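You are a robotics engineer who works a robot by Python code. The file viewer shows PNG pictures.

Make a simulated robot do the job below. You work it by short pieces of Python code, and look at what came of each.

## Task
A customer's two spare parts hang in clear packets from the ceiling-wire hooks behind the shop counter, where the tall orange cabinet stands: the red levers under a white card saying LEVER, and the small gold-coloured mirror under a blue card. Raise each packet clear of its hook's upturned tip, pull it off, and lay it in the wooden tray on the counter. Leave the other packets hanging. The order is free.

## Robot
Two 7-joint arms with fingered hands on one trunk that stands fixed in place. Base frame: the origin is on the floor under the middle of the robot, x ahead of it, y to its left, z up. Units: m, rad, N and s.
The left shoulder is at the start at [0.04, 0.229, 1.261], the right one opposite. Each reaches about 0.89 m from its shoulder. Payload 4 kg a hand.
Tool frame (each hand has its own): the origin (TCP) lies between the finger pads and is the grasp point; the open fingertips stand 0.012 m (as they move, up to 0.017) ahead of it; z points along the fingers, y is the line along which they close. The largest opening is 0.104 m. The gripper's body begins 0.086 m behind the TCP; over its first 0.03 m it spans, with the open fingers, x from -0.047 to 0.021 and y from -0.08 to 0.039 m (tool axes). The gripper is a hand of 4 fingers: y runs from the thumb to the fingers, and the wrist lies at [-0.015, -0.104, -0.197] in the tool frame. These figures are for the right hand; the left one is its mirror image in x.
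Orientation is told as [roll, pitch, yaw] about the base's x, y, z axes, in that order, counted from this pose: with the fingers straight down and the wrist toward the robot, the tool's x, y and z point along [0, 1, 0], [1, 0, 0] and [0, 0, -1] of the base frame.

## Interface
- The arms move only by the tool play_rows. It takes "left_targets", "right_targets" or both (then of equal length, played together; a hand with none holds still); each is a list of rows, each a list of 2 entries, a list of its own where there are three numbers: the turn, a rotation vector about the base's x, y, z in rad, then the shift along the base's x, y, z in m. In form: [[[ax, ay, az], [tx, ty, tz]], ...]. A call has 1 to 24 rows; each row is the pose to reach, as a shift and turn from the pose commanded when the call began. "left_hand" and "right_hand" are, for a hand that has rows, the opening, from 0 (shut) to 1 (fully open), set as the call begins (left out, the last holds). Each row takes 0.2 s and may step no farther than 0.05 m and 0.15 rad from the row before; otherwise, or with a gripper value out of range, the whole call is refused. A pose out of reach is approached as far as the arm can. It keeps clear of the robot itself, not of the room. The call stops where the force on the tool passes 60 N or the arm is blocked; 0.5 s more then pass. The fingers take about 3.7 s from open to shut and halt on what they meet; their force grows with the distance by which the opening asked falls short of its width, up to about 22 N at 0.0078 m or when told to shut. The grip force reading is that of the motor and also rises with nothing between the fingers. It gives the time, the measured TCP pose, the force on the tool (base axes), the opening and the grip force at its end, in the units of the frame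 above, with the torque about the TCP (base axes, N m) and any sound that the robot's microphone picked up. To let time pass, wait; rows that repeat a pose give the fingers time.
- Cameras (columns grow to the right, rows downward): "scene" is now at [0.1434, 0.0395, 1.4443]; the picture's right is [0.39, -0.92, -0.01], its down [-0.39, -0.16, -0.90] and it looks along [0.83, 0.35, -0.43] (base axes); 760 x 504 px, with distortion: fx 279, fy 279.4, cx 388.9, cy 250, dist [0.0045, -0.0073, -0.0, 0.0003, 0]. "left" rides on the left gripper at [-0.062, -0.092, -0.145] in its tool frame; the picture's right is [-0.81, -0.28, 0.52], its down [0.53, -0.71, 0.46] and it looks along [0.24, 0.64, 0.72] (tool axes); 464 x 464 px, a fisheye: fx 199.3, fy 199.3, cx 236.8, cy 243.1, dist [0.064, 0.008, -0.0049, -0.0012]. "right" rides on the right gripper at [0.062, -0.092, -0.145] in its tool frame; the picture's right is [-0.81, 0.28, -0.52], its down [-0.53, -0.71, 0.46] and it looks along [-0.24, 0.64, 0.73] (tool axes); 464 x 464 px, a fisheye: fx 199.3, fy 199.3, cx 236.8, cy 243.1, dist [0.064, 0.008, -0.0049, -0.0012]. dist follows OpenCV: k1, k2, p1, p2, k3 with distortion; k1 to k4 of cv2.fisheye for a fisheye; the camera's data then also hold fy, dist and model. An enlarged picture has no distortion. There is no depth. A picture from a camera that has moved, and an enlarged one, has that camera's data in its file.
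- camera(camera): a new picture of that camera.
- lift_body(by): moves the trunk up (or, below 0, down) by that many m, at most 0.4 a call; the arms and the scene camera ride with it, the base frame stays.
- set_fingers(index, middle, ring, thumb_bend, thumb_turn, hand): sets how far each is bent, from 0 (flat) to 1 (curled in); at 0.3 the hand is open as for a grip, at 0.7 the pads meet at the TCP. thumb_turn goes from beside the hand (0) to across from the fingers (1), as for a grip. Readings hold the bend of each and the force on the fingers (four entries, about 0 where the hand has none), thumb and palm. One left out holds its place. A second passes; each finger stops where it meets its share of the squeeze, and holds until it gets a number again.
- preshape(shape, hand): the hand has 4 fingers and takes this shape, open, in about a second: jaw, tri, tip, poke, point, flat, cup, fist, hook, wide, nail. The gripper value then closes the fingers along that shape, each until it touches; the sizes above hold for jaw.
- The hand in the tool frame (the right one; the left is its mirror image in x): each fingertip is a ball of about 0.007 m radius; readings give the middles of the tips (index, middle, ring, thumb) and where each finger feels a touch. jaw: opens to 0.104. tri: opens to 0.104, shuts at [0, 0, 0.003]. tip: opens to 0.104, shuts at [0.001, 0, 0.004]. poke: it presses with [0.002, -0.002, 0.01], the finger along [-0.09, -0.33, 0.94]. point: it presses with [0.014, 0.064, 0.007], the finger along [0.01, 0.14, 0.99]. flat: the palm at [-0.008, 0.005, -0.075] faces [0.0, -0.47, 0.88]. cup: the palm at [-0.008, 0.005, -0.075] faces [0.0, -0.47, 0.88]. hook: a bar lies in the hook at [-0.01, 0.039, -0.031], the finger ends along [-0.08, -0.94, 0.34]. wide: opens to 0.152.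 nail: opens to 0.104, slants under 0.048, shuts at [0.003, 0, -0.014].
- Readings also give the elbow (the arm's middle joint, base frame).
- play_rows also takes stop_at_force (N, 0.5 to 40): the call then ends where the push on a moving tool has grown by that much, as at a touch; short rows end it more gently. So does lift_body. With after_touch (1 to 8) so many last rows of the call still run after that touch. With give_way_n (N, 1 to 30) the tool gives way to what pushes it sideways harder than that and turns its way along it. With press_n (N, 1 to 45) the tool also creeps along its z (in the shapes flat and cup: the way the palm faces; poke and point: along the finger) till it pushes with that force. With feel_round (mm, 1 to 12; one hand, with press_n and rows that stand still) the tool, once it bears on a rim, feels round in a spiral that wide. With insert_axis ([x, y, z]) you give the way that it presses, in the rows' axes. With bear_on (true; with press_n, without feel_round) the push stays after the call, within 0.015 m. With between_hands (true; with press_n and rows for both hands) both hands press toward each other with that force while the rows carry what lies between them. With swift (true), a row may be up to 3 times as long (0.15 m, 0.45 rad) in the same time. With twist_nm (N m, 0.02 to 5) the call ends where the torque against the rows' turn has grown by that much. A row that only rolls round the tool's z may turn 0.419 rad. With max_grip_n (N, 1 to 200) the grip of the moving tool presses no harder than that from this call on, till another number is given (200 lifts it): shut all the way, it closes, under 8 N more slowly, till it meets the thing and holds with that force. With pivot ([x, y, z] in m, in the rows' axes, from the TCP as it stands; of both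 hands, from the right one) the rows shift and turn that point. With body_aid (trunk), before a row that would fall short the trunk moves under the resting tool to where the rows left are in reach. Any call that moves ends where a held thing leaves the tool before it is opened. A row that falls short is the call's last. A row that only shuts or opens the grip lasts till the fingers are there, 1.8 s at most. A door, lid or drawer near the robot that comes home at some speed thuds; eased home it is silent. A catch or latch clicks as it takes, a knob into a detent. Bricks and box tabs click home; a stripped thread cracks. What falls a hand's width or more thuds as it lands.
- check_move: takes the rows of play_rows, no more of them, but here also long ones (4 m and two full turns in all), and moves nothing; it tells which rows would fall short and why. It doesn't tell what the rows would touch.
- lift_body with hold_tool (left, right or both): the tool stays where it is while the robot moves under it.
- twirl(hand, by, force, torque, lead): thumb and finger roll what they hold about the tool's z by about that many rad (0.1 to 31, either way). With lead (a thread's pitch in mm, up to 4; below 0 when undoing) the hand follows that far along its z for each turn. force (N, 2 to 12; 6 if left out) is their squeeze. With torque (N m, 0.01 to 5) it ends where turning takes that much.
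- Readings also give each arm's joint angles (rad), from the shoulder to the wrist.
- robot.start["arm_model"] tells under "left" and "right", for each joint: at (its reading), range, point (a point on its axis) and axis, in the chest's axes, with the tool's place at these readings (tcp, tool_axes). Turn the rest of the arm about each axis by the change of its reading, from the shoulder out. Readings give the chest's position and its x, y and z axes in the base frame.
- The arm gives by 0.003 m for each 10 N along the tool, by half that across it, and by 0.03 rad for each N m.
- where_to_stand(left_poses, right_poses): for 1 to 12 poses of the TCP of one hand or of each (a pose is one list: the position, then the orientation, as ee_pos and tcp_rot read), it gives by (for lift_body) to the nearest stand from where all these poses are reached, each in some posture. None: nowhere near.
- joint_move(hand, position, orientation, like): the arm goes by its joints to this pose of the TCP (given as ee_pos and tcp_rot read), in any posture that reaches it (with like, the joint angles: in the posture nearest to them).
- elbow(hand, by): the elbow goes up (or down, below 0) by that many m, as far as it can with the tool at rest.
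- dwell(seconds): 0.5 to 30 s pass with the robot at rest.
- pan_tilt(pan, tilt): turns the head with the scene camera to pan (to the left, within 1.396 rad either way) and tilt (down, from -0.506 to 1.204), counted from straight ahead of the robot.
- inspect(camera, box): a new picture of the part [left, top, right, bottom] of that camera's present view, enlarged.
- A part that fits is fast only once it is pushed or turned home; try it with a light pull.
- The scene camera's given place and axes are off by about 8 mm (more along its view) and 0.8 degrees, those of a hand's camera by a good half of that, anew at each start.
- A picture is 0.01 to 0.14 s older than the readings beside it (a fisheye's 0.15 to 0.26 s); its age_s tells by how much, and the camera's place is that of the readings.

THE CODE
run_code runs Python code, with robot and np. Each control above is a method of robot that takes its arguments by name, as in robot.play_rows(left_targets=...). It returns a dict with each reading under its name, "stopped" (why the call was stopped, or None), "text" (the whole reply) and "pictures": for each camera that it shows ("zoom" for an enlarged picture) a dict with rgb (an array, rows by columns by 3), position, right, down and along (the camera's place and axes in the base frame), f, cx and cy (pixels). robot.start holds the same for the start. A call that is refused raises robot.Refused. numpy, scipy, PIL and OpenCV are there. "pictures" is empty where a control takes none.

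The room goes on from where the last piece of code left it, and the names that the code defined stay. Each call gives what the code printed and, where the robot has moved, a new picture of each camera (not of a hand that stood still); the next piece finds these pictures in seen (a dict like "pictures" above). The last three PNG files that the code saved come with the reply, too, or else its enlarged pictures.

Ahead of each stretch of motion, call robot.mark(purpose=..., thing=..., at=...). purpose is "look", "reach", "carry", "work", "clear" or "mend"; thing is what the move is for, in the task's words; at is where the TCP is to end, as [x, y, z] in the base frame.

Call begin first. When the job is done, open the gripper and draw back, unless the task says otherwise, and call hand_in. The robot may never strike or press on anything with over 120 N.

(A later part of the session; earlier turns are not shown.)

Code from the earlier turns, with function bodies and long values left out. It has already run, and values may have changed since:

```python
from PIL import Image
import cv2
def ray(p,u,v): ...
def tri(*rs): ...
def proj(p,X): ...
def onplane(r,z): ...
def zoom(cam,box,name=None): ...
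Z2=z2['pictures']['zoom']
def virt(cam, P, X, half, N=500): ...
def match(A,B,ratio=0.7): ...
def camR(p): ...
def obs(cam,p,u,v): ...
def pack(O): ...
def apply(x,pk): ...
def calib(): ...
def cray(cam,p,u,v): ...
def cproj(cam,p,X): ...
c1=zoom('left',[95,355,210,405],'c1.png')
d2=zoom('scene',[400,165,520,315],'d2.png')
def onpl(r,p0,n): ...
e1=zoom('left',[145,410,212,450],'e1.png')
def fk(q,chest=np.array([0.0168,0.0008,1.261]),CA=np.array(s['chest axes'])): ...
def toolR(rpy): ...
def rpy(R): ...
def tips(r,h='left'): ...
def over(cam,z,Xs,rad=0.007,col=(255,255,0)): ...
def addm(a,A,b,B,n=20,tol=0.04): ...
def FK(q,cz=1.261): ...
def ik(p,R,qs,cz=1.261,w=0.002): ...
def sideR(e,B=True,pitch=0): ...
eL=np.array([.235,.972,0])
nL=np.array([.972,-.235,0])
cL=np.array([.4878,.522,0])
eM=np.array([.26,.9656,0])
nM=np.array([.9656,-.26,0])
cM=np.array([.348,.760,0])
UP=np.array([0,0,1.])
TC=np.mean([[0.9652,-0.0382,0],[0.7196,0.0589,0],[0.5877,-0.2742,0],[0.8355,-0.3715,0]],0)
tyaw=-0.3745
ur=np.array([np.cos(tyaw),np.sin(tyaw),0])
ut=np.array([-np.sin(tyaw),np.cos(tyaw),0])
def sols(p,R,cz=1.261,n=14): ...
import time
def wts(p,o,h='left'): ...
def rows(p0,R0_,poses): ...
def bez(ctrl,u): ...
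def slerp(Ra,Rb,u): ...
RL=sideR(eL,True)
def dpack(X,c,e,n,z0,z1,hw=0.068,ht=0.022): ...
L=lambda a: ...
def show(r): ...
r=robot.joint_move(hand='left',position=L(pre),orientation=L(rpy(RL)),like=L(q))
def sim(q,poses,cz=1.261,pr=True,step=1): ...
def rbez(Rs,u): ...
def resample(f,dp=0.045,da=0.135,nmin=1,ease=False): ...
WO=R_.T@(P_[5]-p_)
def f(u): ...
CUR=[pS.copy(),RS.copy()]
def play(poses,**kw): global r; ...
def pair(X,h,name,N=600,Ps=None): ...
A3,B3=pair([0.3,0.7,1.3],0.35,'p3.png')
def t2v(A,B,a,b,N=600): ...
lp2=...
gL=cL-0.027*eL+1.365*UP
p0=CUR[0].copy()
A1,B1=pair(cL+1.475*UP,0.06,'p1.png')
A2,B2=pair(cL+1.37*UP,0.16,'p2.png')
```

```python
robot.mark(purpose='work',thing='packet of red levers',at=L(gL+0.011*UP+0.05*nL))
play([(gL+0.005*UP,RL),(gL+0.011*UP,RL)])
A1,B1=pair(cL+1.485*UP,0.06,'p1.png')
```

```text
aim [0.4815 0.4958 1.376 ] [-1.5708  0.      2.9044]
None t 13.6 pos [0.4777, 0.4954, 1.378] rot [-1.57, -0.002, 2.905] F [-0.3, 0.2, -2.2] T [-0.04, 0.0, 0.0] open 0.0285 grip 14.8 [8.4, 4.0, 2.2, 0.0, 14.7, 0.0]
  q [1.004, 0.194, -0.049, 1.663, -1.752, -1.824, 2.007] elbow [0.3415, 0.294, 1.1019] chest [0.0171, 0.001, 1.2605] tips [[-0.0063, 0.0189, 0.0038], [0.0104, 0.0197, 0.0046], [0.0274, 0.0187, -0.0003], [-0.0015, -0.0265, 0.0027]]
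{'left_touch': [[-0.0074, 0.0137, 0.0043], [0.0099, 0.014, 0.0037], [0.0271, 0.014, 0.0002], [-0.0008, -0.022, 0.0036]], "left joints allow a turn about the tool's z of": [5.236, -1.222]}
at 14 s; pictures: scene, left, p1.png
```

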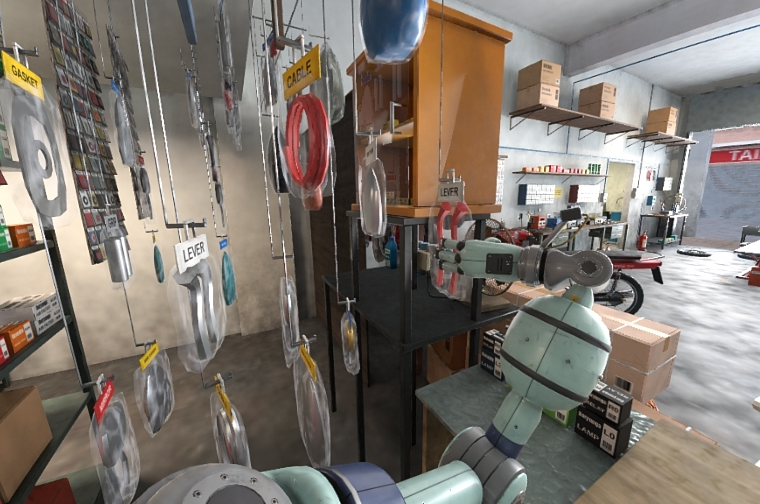

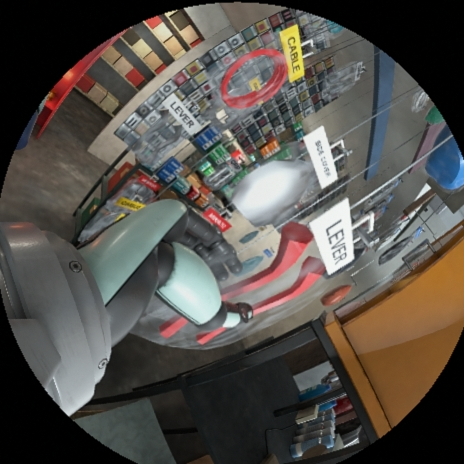

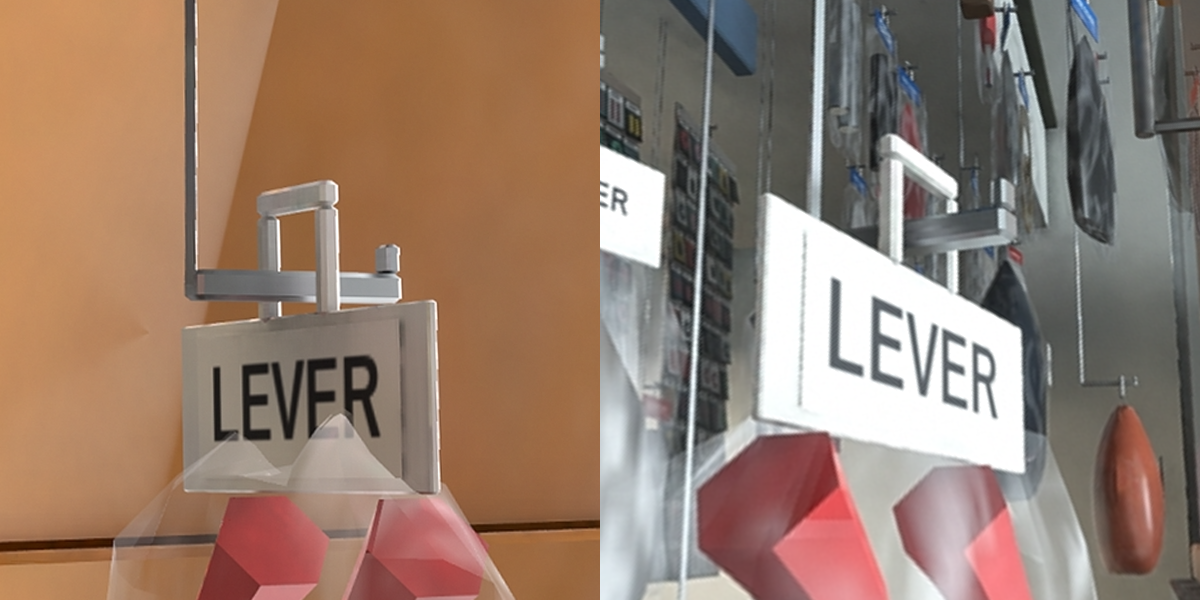

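```python
hL=np.array([0.967,-0.255,0])
play([(gL+0.009*UP+d*hL,RL) for d in(0.01,0.025,0.04)],stop_at_force=4)
A1,B1=pair(cL+1.485*UP+0.02*hL,0.07,'p1.png')
TH=0.9;RP=toolR([0,-TH,tyaw])
P2=TC+0.03*ur+0.02*ut+(0.908+0.24+0.05)*UP
p0,R0c=CUR[0].copy(),CUR[1].copy()
w0=p0+R0c@WO;w2=P2+RP@WO
def f(u):
    R=slerp(R0c,RP,u);return bez([w0,(w0+w2)/2+np.array([-0.02,0,-0.04]),w2],u)-R@WO,R
poses=resample(f,da=0.14,dp=0.046,ease=True)
print(len(poses),robot.check_move(left_targets=rows(p0,R0c,poses[:24]))['text'].split('\n')[0])
o=sim(np.array(r['left_joint angles']),poses,step=2)
print([ (p+R@np.array([-0.144,0,0.027])).round(2) for p,R in poses[::3]])
```

```text
aim [0.5201 0.4856 1.374 ] [-1.5708  0.      2.9044]
None t 15.7 pos [0.5192, 0.4838, 1.375] rot [-1.57, -0.001, 2.905] F [-0.1, 0.3, -1.3] T [-0.04, 0.02, 0.04] open 0.0283 grip 14.4 [8.2, 4.2, 2.2, 0.0, 14.7, 0.1]
  q [1.068, 0.157, -0.072, 1.485, -1.756, -1.855, 2.121] elbow [0.3522, 0.2808, 1.1192] chest [0.0174, 0.001, 1.2605] tips [[-0.0063, 0.0189, 0.0038], [0.0104, 0.0197, 0.0046], [0.0274, 0.0187, -0.0003], [-0.0015, -0.0265, 0.0027]]
{'left_touch': [[-0.0066, 0.014, 0.0035], [0.0098, 0.0136, 0.004], [0.0271, 0.0138, 0.0003], [-0.0013, -0.0228, 0.0027]], "left joints allow a turn about the tool's z of": [3.665, -1.047]}
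21 every row is in reach
1 [ 1.11  0.12 -0.1   1.31 -1.74 -1.84  2.22] elb [0.36 0.27 1.14] wr [0.59 0.25 1.35] tcp [0.53 0.48 1.38] 0.0
3 [ 1.07  0.11 -0.19  1.35 -1.68 -1.67  2.14] elb [0.35 0.26 1.12] wr [0.59 0.22 1.33] tcp [0.58 0.45 1.4 ] 0.0
5 [ 1.04  0.1  -0.27  1.36 -1.62 -1.5   2.07] elb [0.35 0.26 1.11] wr [0.59 0.19 1.31] tcp [0.63 0.4  1.41] 0.0
7 [ 1.02  0.08 -0.35  1.36 -1.54 -1.34  1.99] elb [0.35 0.25 1.11] wr [0.59 0.15 1.29] tcp [0.68 0.34 1.41] 0.0
9 [ 1.02  0.06 -0.42  1.33 -1.44 -1.17  1.9 ] elb [0.35 0.24 1.1 ] wr [0.59 0.12 1.28] tcp [0.73 0.27 1.4 ] 0.0
11 [ 1.02  0.02 -0.48  1.29 -1.32 -1.01  1.79] elb [0.35 0.22 1.1 ] wr [0.59 0.09 1.27] tcp [0.77 0.2  1.38] 0.0
13 [ 1.03 -0.01 -0.54  1.24 -1.18 -0.86  1.66] elb [0.35 0.21 1.11] wr [0.59 0.06 1.25] tcp [0.8  0.12 1.35] 0.0
15 [ 1.06 -0.05 -0.6   1.17 -0.99 -0.73  1.49] elb [0.35 0.19 1.12] wr [0.59 0.03 1.24] tcp [0.82 0.04 1.31] 0.0
17 [ 1.11 -0.09 -0.69  1.07 -0.72 -0.62  1.29] elb [0.36 0.18 1.13] wr [ 0.59 -0.    1.24] tcp [ 0.83 -0.04  1.27] 0.0
19 [ 1.19 -0.12 -0.84  0.95 -0.35 -0.54  1.07] elb [0.36 0.17 1.15] wr [ 0.6  -0.03  1.23] tcp [ 0.82 -0.12  1.22] 0.0
21 [ 1.23 -0.13 -0.92  0.88 -0.17 -0.51  0.96] elb [0.36 0.16 1.17] wr [ 0.6  -0.05  1.23] tcp [ 0.81 -0.15  1.2 ] 0.0
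[array([0.54, 0.5 , 1.52]), array([0.65, 0.41, 1.54]), array([0.74, 0.28, 1.52]), array([0.81, 0.14, 1.48]), array([ 0.85, -0.01,  1.4 ]), array([ 0.84, -0.15,  1.31]), array([ 0.8 , -0.26,  1.21])]
at 16 s; pictures: scene, left, p1.png
```

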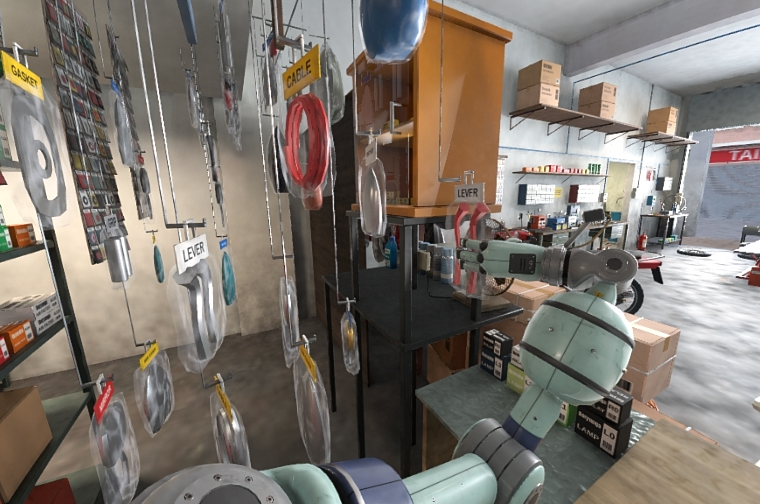

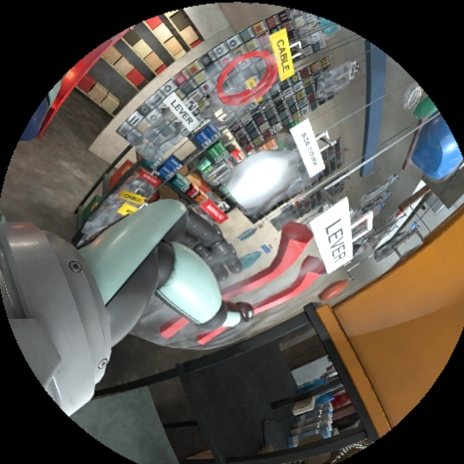

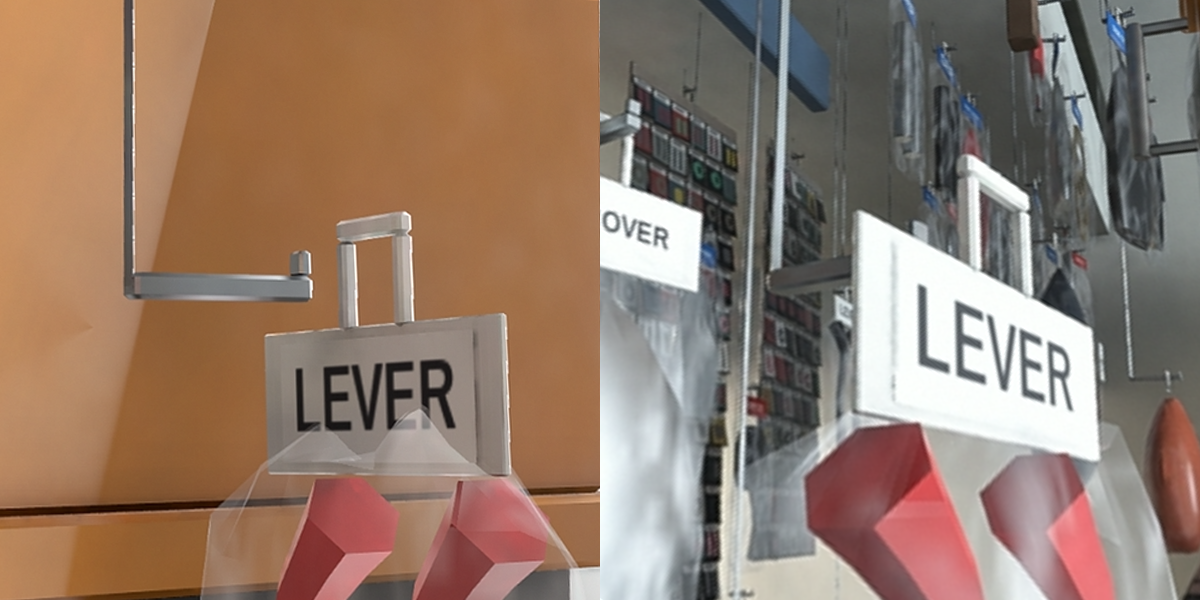

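```python
PL1=TC+0.05*ur+0.02*ut+0.908*UP
robot.mark(purpose='carry',thing='packet of red levers',at=L(PL1))
play(poses)
if r['stopped'] is None:
    r=robot.pan_tilt(pan=0.0,tilt=0.45)
```

```text
aim [ 0.8122 -0.1486  1.198 ] [ 0.     -0.9    -0.3745]
None t 20.4 pos [0.8078, -0.1473, 1.1973] rot [-0.002, -0.903, -0.377] F [-0.3, 0.8, -2.1] T [0.03, 0.05, 0.01] open 0.0276 grip 15.3 [7.4, 4.4, 2.3, 0.1, 15.6, 0.1]
  q [1.484, -0.047, -1.436, 0.901, -0.059, -0.562, 1.457] elbow [0.3813, 0.185, 1.2351] chest [0.0179, 0.0006, 1.2584] tips [[-0.0063, 0.0189, 0.0038], [0.0104, 0.0197, 0.0046], [0.0274, 0.0187, -0.0003], [-0.0015, -0.0265, 0.0027]]
{'left_touch': [[-0.0059, 0.0144, 0.0043], [0.0113, 0.0138, 0.0039], [0.0271, 0.0128, 0.0003], [-0.0017, -0.0215, 0.0038]], "left joints allow a turn about the tool's z of": [0.873, -0.698]}
at 22 s; pictures: scene, left
```

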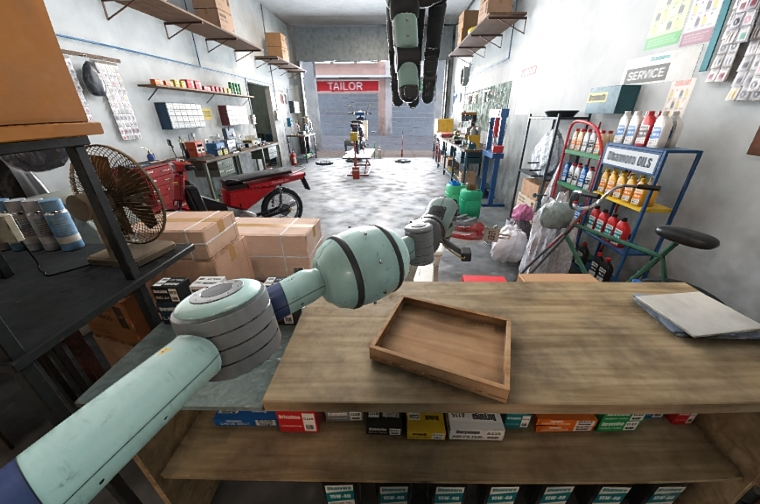

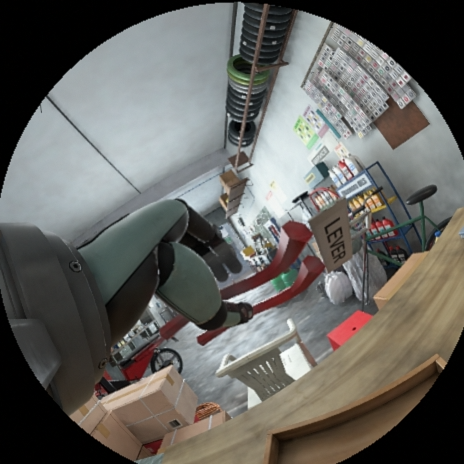

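```python
u1=zoom('scene',[355,285,530,410],'u1.png')
r=robot.lift_body(by=-0.24);show(r)
CUR[0]=CUR[0]-0.24*UP
Ps={c:robot.camera(camera=c)['pictures'][c] for c in('scene','left','right')}
X=TC+0.88*UP
vs=[virt(c,Ps[c],X,0.24,600) for c in('scene','right')]
Image.fromarray(np.hstack([v['rgb'] for v in vs])).save('u2.png')
```

```text
None t 25.6 pos [0.8081, -0.1491, 0.9579] rot [-0.002, -0.907, -0.379] F [0.3, -1.3, -1.2] T [-0.02, 0.06, 0.02] open 0.0277 grip 15.7 [7.5, 4.9, 2.2, 0.1, 16.0, 0.0]
  q [1.482, -0.059, -1.431, 0.869, -0.063, -0.543, 1.456] elbow [0.3815, 0.1786, 0.9972] chest [0.0139, 0.0001, 1.0213] tips [[-0.0063, 0.0189, 0.0038], [0.0104, 0.0197, 0.0046], [0.0274, 0.0187, -0.0003], [-0.0001, -0.0272, 0.003]]
{'left_touch': [[-0.006, 0.0142, 0.0034], [0.0116, 0.0141, 0.0028], [0.0273, 0.0139, 0.0002], [0.0007, -0.0222, 0.0033]]}
at 26 s; pictures: scene, right, left, u1.png, u2.png
```

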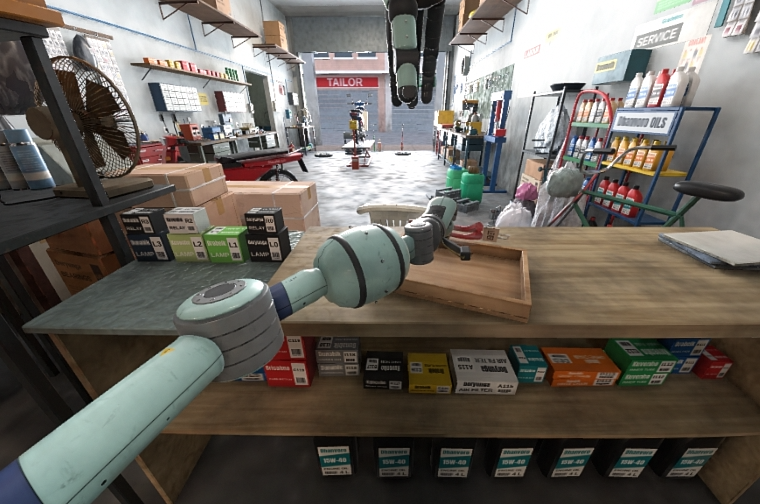

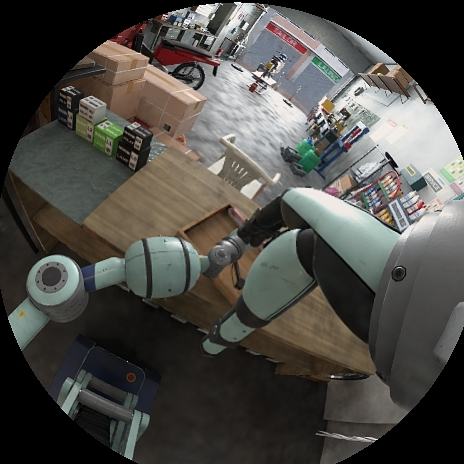

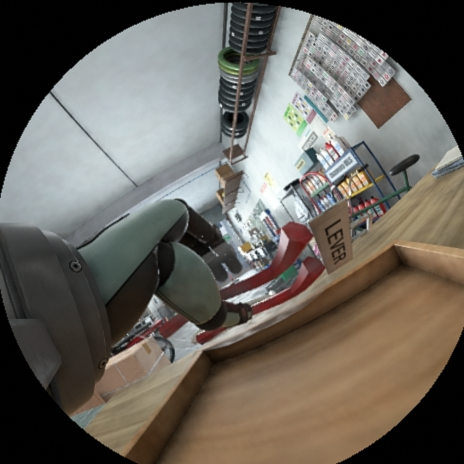

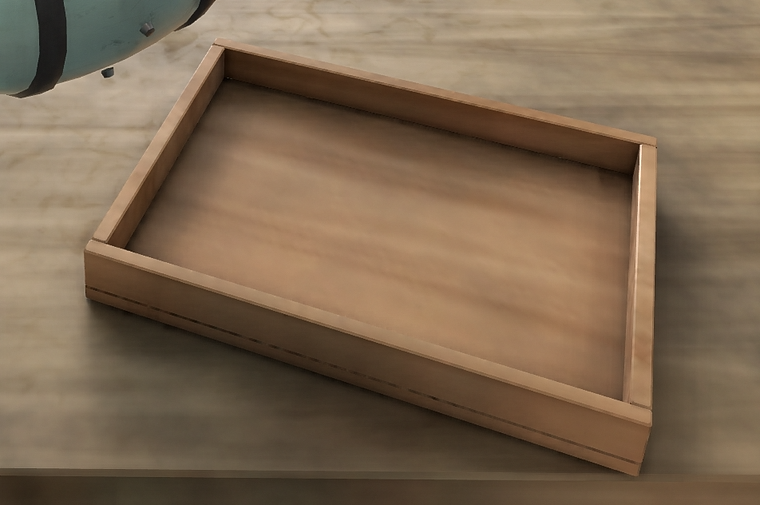

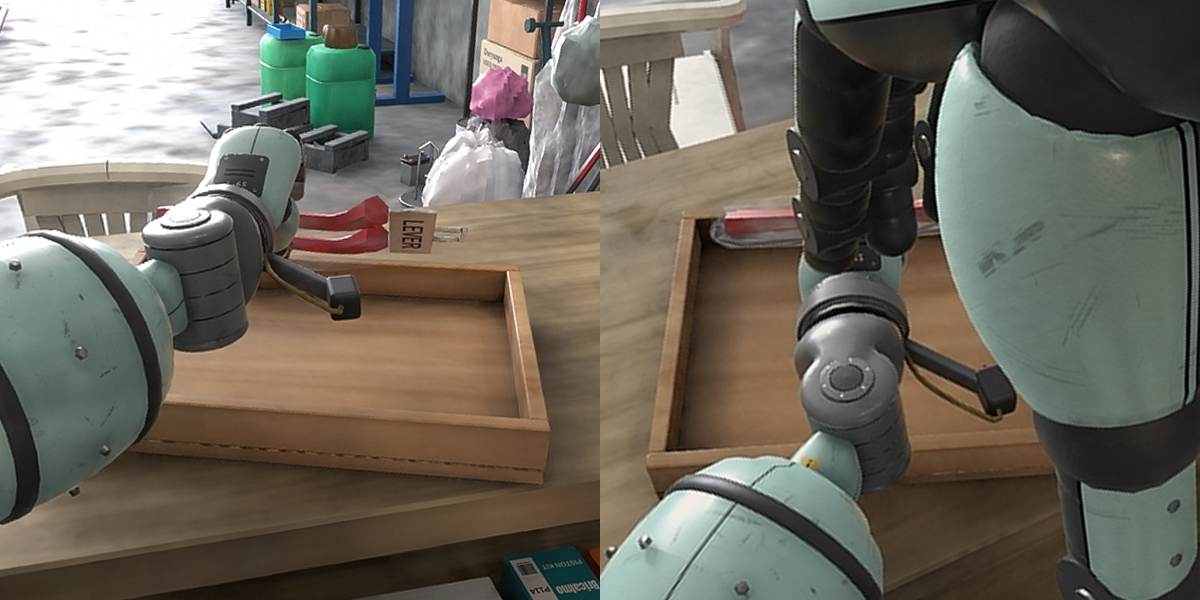

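```python
FLi=TC+0.122*ur+0.17*ut+0.86*UP;FRi=TC+0.122*ur-0.17*ut+0.86*UP
va=virt('left',Ps['left'],FLi,0.06,500);vb=virt('left',Ps['left'],FRi,0.06,500)
Image.fromarray(np.hstack([va['rgb'],vb['rgb']])).save('u3.png')
def T_(X): X=np.array(X);return np.array([(X-TC)@ur,(X-TC)@ut,X[2]])
for nm,a,b in(('FRo',(656,139),(519,267)),('NRo',(652,425),(549,429)),('FRi',(640,145),(507,271)),('FRfloor',(632,176),(504,301)),('NRbase',(637,476),(543,484))):
    X,e=tri(cray('scene',u1,*a),cray('scene',vs[0],*b));print(nm,T_(X),e)
X,e=tri(cray('scene',u1,216,39),cray('right',vs[1],683-600,211));print('FLo',T_(X),e)
X,e=tri(cray('scene',u1,84,250),cray('right',vs[1],646-600,467));print('NLo',T_(X),e)
for rad in(0.045,0.05,0.055,0.06,0.065,0.07):
    g=TC+rad*ur+0.02*ut+0.905*UP
    print(rad,robot.check_move(left_targets=rows(CUR[0],CUR[1],[(bez([CUR[0],g],u),RP) for u in(0.33,0.66,1)]))['text'].split('\n')[0])
print(T_(r['left_ee_pos']),T_(CUR[0]))
```

```text
FRo [ 0.1349 -0.179   0.8742] [0.0001, 0.0001]
NRo [-0.1319 -0.1793  0.875 ] [0.0006, 0.0006]
FRi [ 0.1211 -0.1674  0.8756] [0.0001, 0.0001]
FRfloor [ 0.1195 -0.167   0.8462] [0.0002, 0.0002]
NRbase [-0.1327 -0.1794  0.8315] [0.0001, 0.0001]
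FLo [0.1323 0.1789 0.8753] [0.0001, 0.0001]
NLo [-0.1369  0.1771  0.8795] [0.0003, 0.0003]
0.045 every row is in reach
0.05 every row is in reach
0.055 every row is in reach
0.06 left hand would fall short: row 3 (row 3: the arm is stretched; short by 0.008 m and 0.0 rad; no clear posture reaches the last pose from here; with body_aid the robot looks for a place from which the rows are in reach)
0.065 left hand would fall short: row 3 (row 3: joint 2 at its end (1 is at the shoulder); short by 0.016 m and 0.0 rad; no clear posture reaches the last pose from here; with body_aid the robot looks for a place from which the rows are in reach)
0.07 left hand would fall short: row 3 (row 3: joint 2 at its end (1 is at the shoulder); short by 0.023 m and 0.0 rad; no clear posture reaches the last pose from here; with body_aid the robot looks for a place from which the rows are in reach)
[0.0263 0.018  0.9579] [0.03  0.02  0.958]
at 26 s; pictures: scene, u3.png
```

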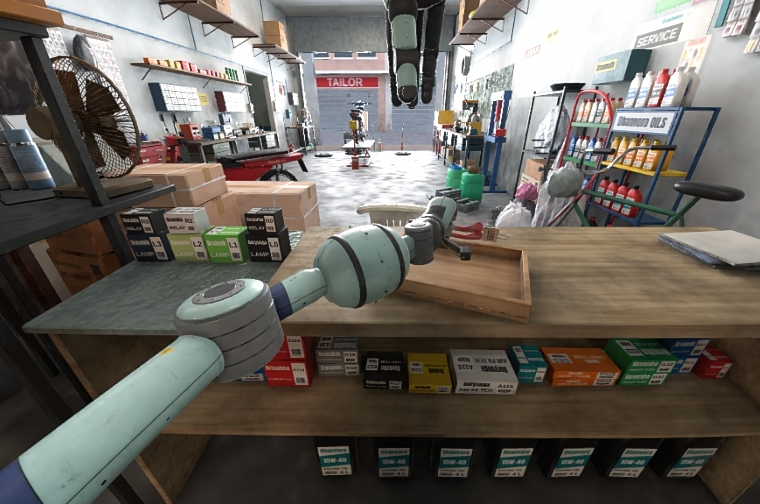

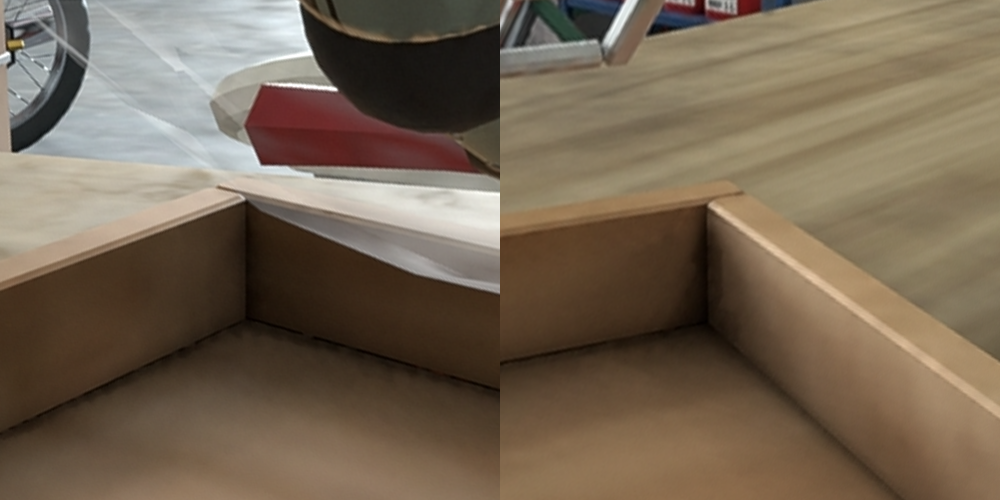

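```python
for nm,a,v,b in(('FRfloor',(632,176),vb,(208,323)),('FLfloor',(225,78),va,(246,320)),('FRi',(640,145),vb,(207,205)),('FLi',(225,48),va,(245,198))):
    X,e=tri(cray('scene',u1,*a),cray('left',v,*b));print(nm,T_(X),e)
def TP(rad,t,z): return TC+rad*ur+t*ut+z*UP
robot.mark(purpose='carry',thing='packet of red levers',at=L(TP(0.043,0.02,0.908)))
poses=[(TP(0.038,0.02,0.94),RP),(TP(0.042,0.02,0.922),RP)]+[(TP(0.043,0.02,z),RP) for z in np.arange(0.919,0.9005,-0.002)]
play(poses,stop_at_force=2.5)
print(T_(r['left_ee_pos']))
def views(name='u2.png',X=None,h=0.2):
    Ps={c:robot.camera(camera=c)['pictures'][c] for c in('scene','left','right')}
    X=TC+0.87*UP if X is None else X
    vs=[virt(c,Ps[c],X,h,600) for c in('scene','right')]
    Image.fromarray(np.hstack([v['rgb'] for v in vs])).save(name);return vs
vs=views()
w1=zoom('left',[120,180,400,440],'w1.png')
```

```text
FRfloor [ 0.128  -0.1675  0.8399] [0.0004, 0.0004]
FLfloor [0.122  0.1666 0.8436] [0.0005, 0.0005]
FRi [ 0.1282 -0.1679  0.8708] [0.0006, 0.0006]
FLi [0.1233 0.1678 0.8742] [0.0005, 0.0005]
aim [ 0.8243 -0.1534  0.901 ] [ 0.     -0.9    -0.3745]
stopped in row 2 (left hand): the force on the tool changed by as much as was asked; the commanded pose now lies on the row's line, as far along as the tool got t 27.5 pos [0.8157, -0.1511, 0.9342] rot [-0.001, -0.905, -0.376] F [0.3, 0.2, -1.4] T [-0.02, 0.03, -0.04] open 0.0279 grip 15.3 [7.9, 4.7, 1.8, 0.1, 15.6, 0.0]
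  q [1.436, -0.098, -1.407, 0.784, -0.147, -0.49, 1.489] elbow [0.3788, 0.1644, 0.9804] chest [0.0139, 0.0002, 1.0213] tips [[-0.0063, 0.0189, 0.0038], [0.0112, 0.0187, 0.0029], [0.0274, 0.0187, -0.0003], [-0.0001, -0.0272, 0.003]]
{'left_touch': [[-0.0055, 0.0137, 0.0048], [0.011, 0.0139, 0.0026], [0.0266, 0.0139, 0.0004], [0.0001, -0.0219, 0.0036]], "left joints allow a turn about the tool's z of": [0.698, -0.524], 'stopped in row 2 (left hand)': "the force on the tool changed by as much as was asked; the commanded pose now lies on the row's line, as far along as the tool got"}
[0.0341 0.0189 0.9342]
at 27 s; pictures: scene, left, u2.png, w1.png
```

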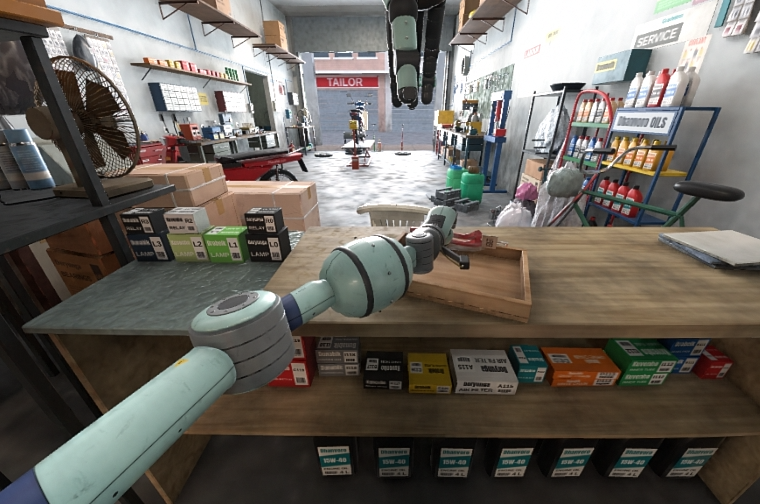

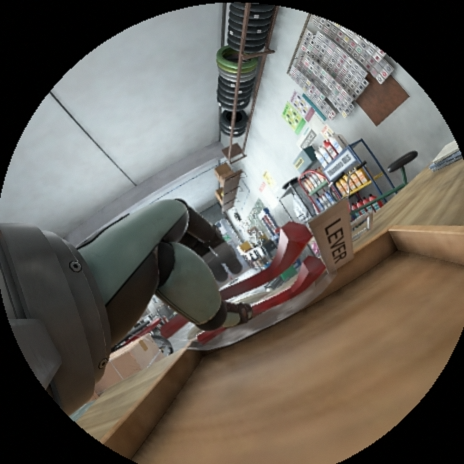

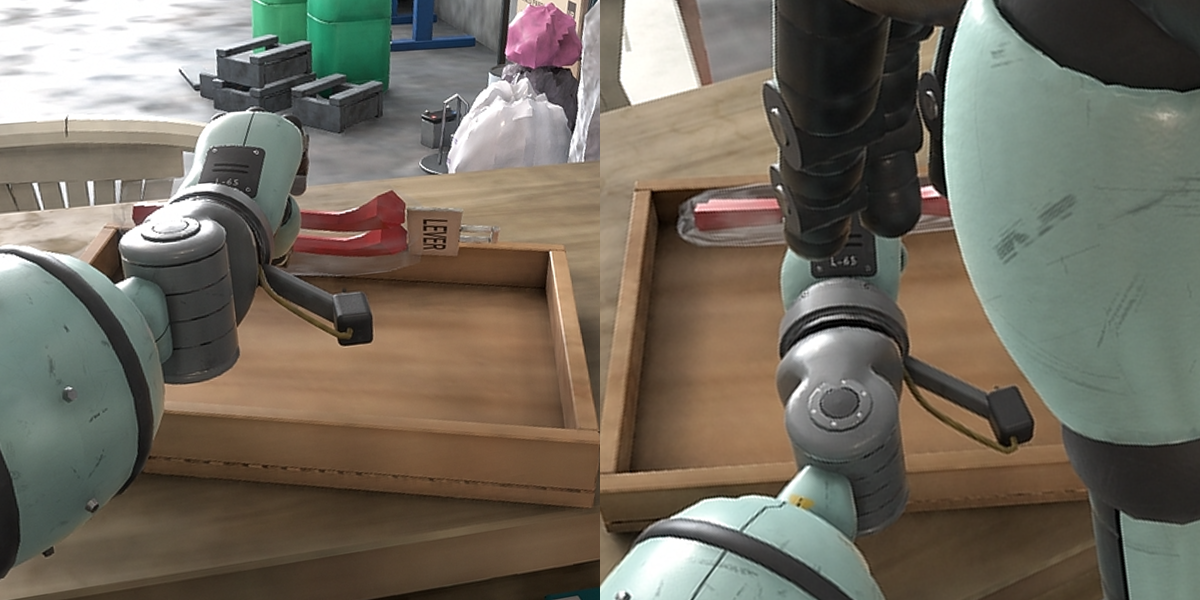

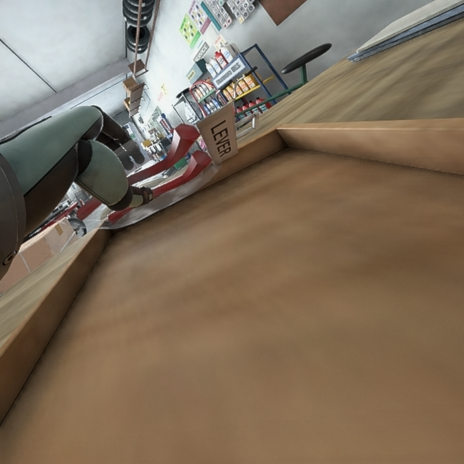

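```python
Pn={c:robot.camera(camera=c)['pictures'][c] for c in('scene','left','right')}
d=cv2.absdiff(Pn['scene']['rgb'],Ps['scene']['rgb'])[190:340,380:580]
print('NR now',T_(onplane(cray('scene',vs[0],563,246),0.8745)))
pc=np.array(r['left_ee_pos']);Rc=toolR(r['left_tcp_rot'])
def boxpts(p,R,x0,x1,y0,y1,z0,z1): return np.array([p+R@np.array([x,y,z]) for x in(x0,x1) for y in(y0,y1) for z in(z0,z1)])
def drawbox(cam,v,im,B,col):
    uv=cproj(cam,v,B)
    for i in range(8):
        for b in(1,2,4):
            if not i&b: cv2.line(im,tuple(int(a) for a in uv[i]),tuple(int(a) for a in uv[i|b]),col,1,cv2.LINE_AA)
ims=[]
for c in('scene','left'):
    v=virt(c,Pn[c],pc+Rc@np.array([-0.07,0,0.03]),0.09,600);im=v['rgb'].copy()
    drawbox(c,v,im,boxpts(pc,Rc,-0.082,0.115,-0.022,0.014,-0.028,0.082),(0,255,0))
    drawbox(c,v,im,boxpts(pc,Rc,-0.118,-0.082,-0.004,-0.001,-0.028,0.082),(0,255,255));ims.append(im)
Image.fromarray(np.hstack(ims)).save('w2.png')
Image.fromarray(cv2.resize(np.clip(d.astype(int)*3,0,255).astype('u1'),None,fx=3,fy=3)).save('w3.png')
```

```text
NR now [ 0.1353 -0.178   0.8745]
at 27 s; pictures: w2.png, w3.png
```

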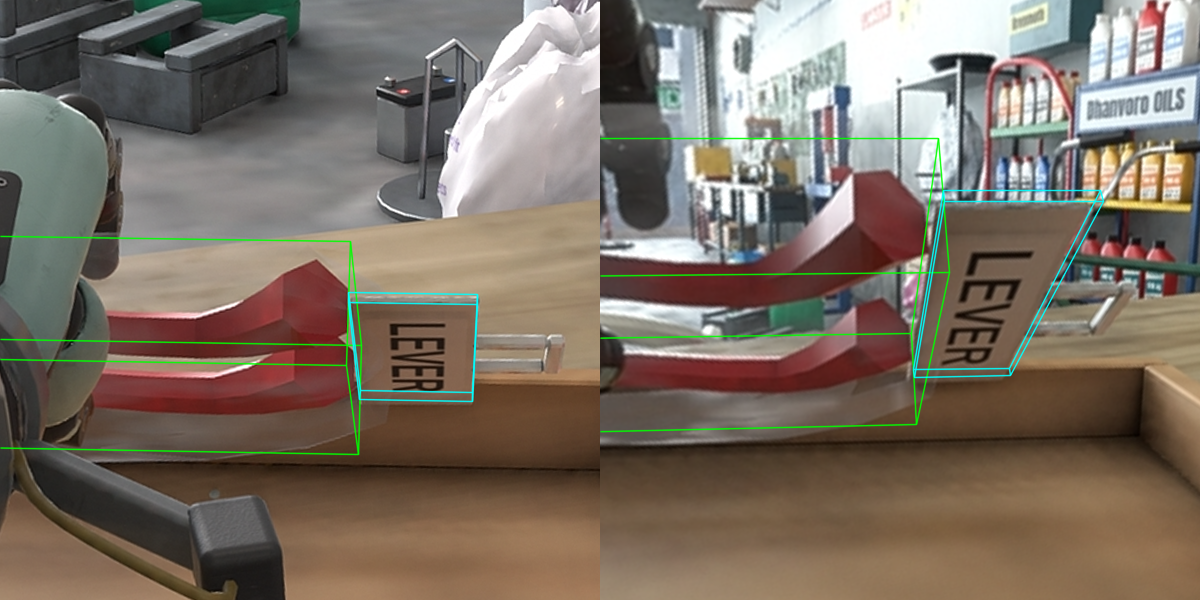

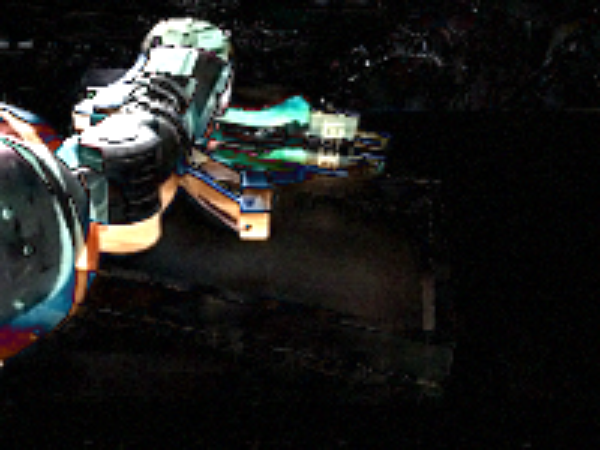

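```python
CUR[:]=[TP(0.039,0.02,0.935),RP]
poses=[(TP(0.043,0.02,0.921),RP)]+[(TP(0.044,0.02,z),RP) for z in np.arange(0.918,0.9035,-0.002)]
play(poses,stop_at_force=4)
print(T_(r['left_ee_pos']))
vs=views()
```

```text
aim [ 0.8253 -0.1537  0.904 ] [ 0.     -0.9    -0.3745]
stopped in row 1 (left hand): the force on the tool changed by as much as was asked; the commanded pose now lies on the row's line, as far along as the tool got t 28.5 pos [0.8159, -0.1522, 0.9316] rot [-0.001, -0.905, -0.377] F [0.8, -0.9, -1.6] T [0.02, 0.03, 0.01] open 0.028 grip 15.4 [7.9, 4.7, 1.9, 0.0, 15.9, 0.0]
  q [1.433, -0.103, -1.405, 0.775, -0.159, -0.485, 1.496] elbow [0.3788, 0.1641, 0.9765] chest [0.0138, 0.0002, 1.0213] tips [[-0.0053, 0.0184, 0.004], [0.0112, 0.0187, 0.0029], [0.0274, 0.0187, -0.0003], [-0.0001, -0.0272, 0.003]]
{'left_touch': [[-0.006, 0.0137, 0.0044], [0.0115, 0.014, 0.0027], [0.0269, 0.0145, -0.0001], [0.0004, -0.0223, 0.0029]], "left joints allow a turn about the tool's z of": [0.698, -0.524], 'stopped in row 1 (left hand)': "the force on the tool changed by as much as was asked; the commanded pose now lies on the row's line, as far along as the tool got"}
[0.0347 0.018  0.9316]
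at 29 s; pictures: scene, u2.png
```

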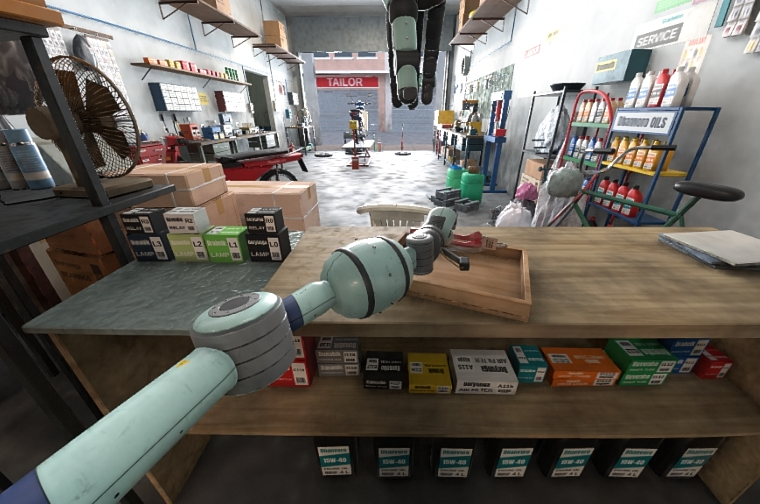

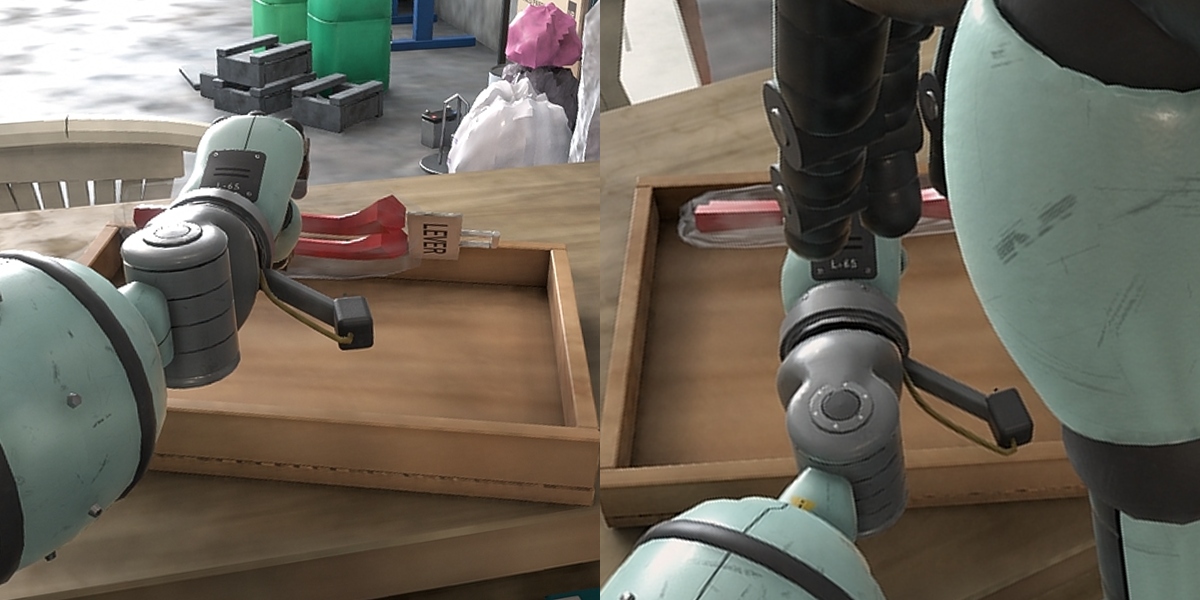

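```python
print('FR now',T_(onplane(cray('scene',vs[0],565,244),0.8745)),'FL now',T_(onplane(cray('right',vs[1],39,176),0.875)))
def wbox(c,e,n,hw,ht,z0,z1): return np.array([c+a*e+b*n+z*UP for a in(-hw,hw) for b in(-ht,ht) for z in(z0,z1)])
ims=[]
for cam,v in(('scene',d2),('left',c1)):
    im=v['rgb'].copy();drawbox(cam,v,im,wbox(cL,eL,nL,0.075,0.0175,1.247,1.447),(0,255,0));ims.append(im[:464] if cam=='left' else im[41:505,150:600])
Image.fromarray(np.hstack(ims)).save('w1.png')
ims=[]
for cam,v in(('scene',Z2),('left',e1)):
    im=v['rgb'].copy();drawbox(cam,v,im,wbox(cM,eM,nM,0.055,0.0175,1.017,1.137),(0,255,0));ims.append(im[:464] if cam=='left' else im[41:505,200:600])
Image.fromarray(np.hstack(ims)).save('w2.png')
Pn={c:robot.camera(camera=c)['pictures'][c] for c in('scene','left','right')}
pc=np.array(r['left_ee_pos']);Rc=toolR(r['left_tcp_rot']);ims=[]
for c,xx in(('scene',0.0),('left',-0.06),('right',0.05)):
    v=virt(c,Pn[c],pc+Rc@np.array([xx,0,0.03]),0.13,560);im=v['rgb'].copy()
    drawbox(c,v,im,boxpts(pc,Rc,-0.082,0.117,-0.022,0.014,-0.048,0.102),(0,255,0));ims.append(im)
Image.fromarray(np.hstack(ims)).save('w3.png')
```

```text
FR now [ 0.1394 -0.1797  0.8745] FL now [0.1392 0.1777 0.875 ]
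at 29 s; pictures: w1.png, w2.png, w3.png
```

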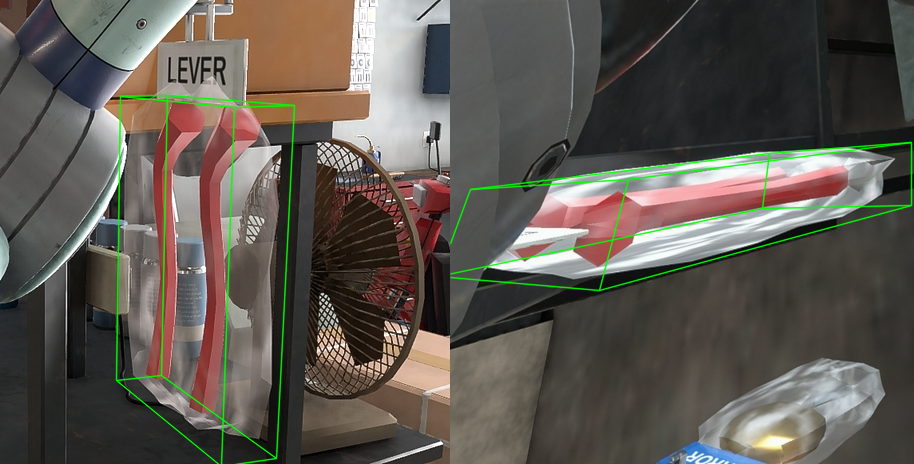

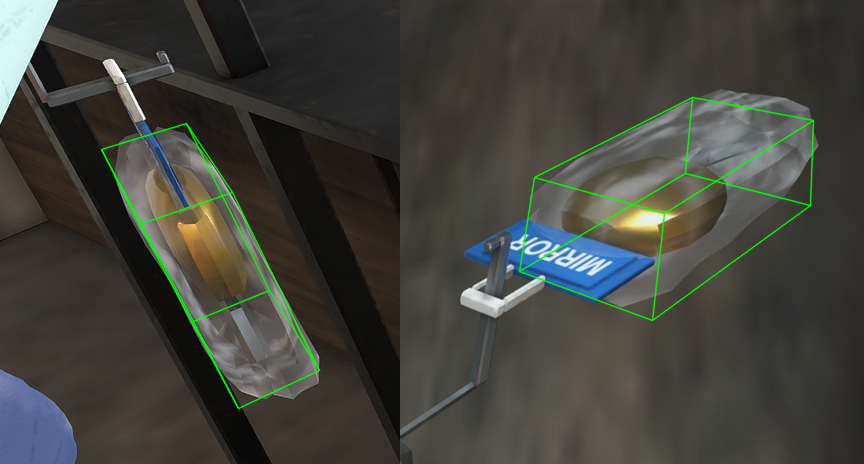

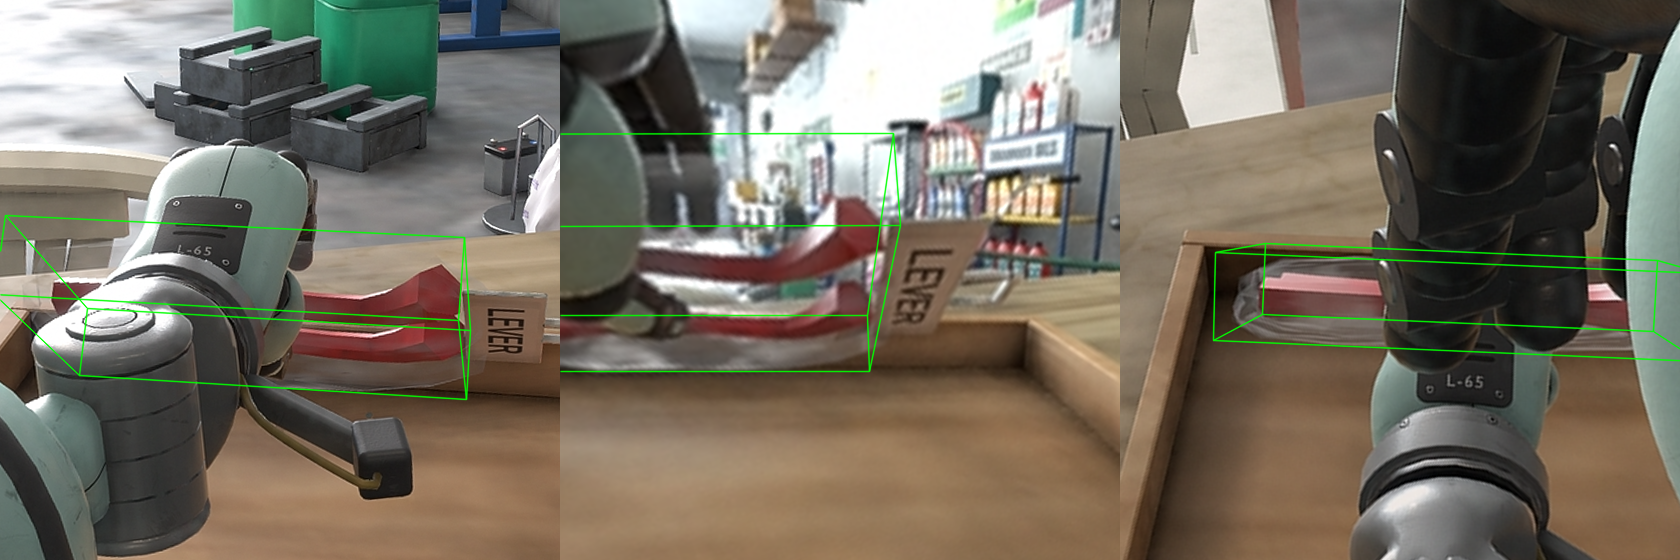

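```python
from scipy.optimize import minimize
def rects(c,a,hw,hl,cw):
    # c=(t,r) body centre; a=0: card toward -t
    u=np.array([-np.cos(a),np.sin(a)]);v=np.array([np.sin(a),np.cos(a)])
    f=lambda u0,u1,w:np.array([c+u0*u-w*v,c+u1*u-w*v,c+u1*u+w*v,c+u0*u+w*v])
    return f(-hl,hl,hw),f(hl,hl+.036,cw),f(hl+.036,hl+.062,.015)
def sep(A,B):
    best=-9
    for P,Q in((A,B),(B,A)):
        for i in range(2):
            n=P[i+1]-P[i];n=n/np.hypot(*n);a=P@n;b=Q@n
            best=max(best,b.min()-a.max(),a.min()-b.max())
    return best
def cons(x):
    A=rects(x[0:2],x[2],.075,.1,.055);B=rects(x[3:5],x[5],.055,.06,.053)
    inn=np.array([.1675,.1215]);out=inn+.012
    return np.concatenate([(inn-abs(A[0])).ravel(),(inn-abs(B[0])).ravel()]+[(out-abs(P[1:3])).ravel() for P in(A[1],A[2],B[1],B[2])]+[[sep(B[0],P) for P in A]])
rng=np.random.default_rng(1);res=[];t0=time.time()
bd=[(-.1,.1),(-.07,.07),(-.8,.8),(-.12,.12),(-.07,.07),(-1.7,1.7),(-.1,.1)]
while time.time()-t0<12:
    x=np.array([rng.uniform(*b) for b in bd]);x[6]=-0.05
    o=minimize(lambda x:-x[6],x,constraints=[dict(type='ineq',fun=lambda x:cons(x)-x[6])],bounds=bd,method='SLSQP',options=dict(maxiter=40))
    res.append((round(cons(o.x).min(),4),tuple(o.x[:6].round(2))))
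for a in sorted(set(res),reverse=True)[:16]:print(a[0],np.array(a[1]))
```

```text
-0.001 [ 0.05  0.03  0.22 -0.11 -0.06  1.57]
-0.001 [ 0.05 -0.03 -0.22 -0.11  0.06 -1.57]
-0.0011 [ 0.05 -0.03 -0.22 -0.11  0.06 -1.57]
-0.0016 [ 0.04  0.    0.75 -0.11 -0.06  1.57]
-0.0016 [ 0.04 -0.   -0.75 -0.11  0.06 -1.57]
-0.0016 [-0.04 -0.    0.75  0.11  0.07  0.  ]
-0.0016 [-0.04 -0.   -0.75  0.11 -0.07 -0.  ]
-0.0017 [ 0.06  0.03  0.14 -0.11 -0.06  1.69]
-0.0017 [-0.04 -0.    0.76  0.11  0.06 -1.57]
-0.0017 [-0.04  0.   -0.76  0.11 -0.06  1.57]
-0.0037 [ 0.07 -0.05 -0.   -0.12  0.05 -1.57]
-0.004 [-0.05 -0.    0.8   0.09  0.04 -0.77]
-0.004 [-0.05  0.   -0.8   0.09 -0.04  0.77]
-0.0049 [ 0.05  0.    0.8  -0.08 -0.05  0.8 ]
-0.0049 [ 0.05 -0.   -0.8  -0.08  0.05 -0.8 ]
-0.005 [ 0.05  0.    0.8  -0.1  -0.05  1.18]
at 29 s; pictures: none, as the robot has not moved
```

```python
CUR[:]=[TP(0.0397,0.02,0.9325),RP]
robot.mark(purpose='carry',thing='packet of red levers',at=L(TP(0.034,0.043,0.923)))
poses=[(TP(0.035,0.026,0.932),RP),(TP(0.034,0.041,0.929),RP)]+[(TP(0.034,0.043,z),RP) for z in(0.927,0.925,0.9235,0.922)]
play(poses,stop_at_force=3)
print(T_(r['left_ee_pos']))
vs=views()
```

```text
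aim [ 0.8244 -0.1287  0.922 ] [ 0.     -0.9    -0.3745]
stopped in row 6 (left hand): the force on the tool changed by as much as was asked; the commanded pose now lies on the row's line, as far along as the tool got t 31.0 pos [0.8194, -0.1291, 0.9246] rot [0.0, -0.91, -0.379] F [0.3, -1.2, 0.8] T [0.03, -0.16, -0.01] open 0.028 grip 14.8 [8.4, 4.7, 1.7, 0.1, 14.6, 0.0]
  q [1.433, -0.031, -1.45, 0.843, -0.18, -0.487, 1.56] elbow [0.3806, 0.1882, 0.9772] chest [0.0138, 0.0001, 1.0214] tips [[-0.0052, 0.0193, 0.0047], [0.0104, 0.0192, 0.0041], [0.0274, 0.0187, -0.0003], [-0.0001, -0.0272, 0.003]]
{'left_touch': [[-0.0048, 0.0133, 0.0039], [0.0107, 0.0145, 0.0039], [0.0271, 0.0151, -0.0001], [-0.0003, -0.0221, 0.0025]], "left joints allow a turn about the tool's z of": [0.698, -0.698], 'stopped in row 6 (left hand)': "the force on the tool changed by as much as was asked; the commanded pose now lies on the row's line, as far along as the tool got"}
[0.0295 0.0408 0.9246]
at 31 s; pictures: scene, left, u2.png
```

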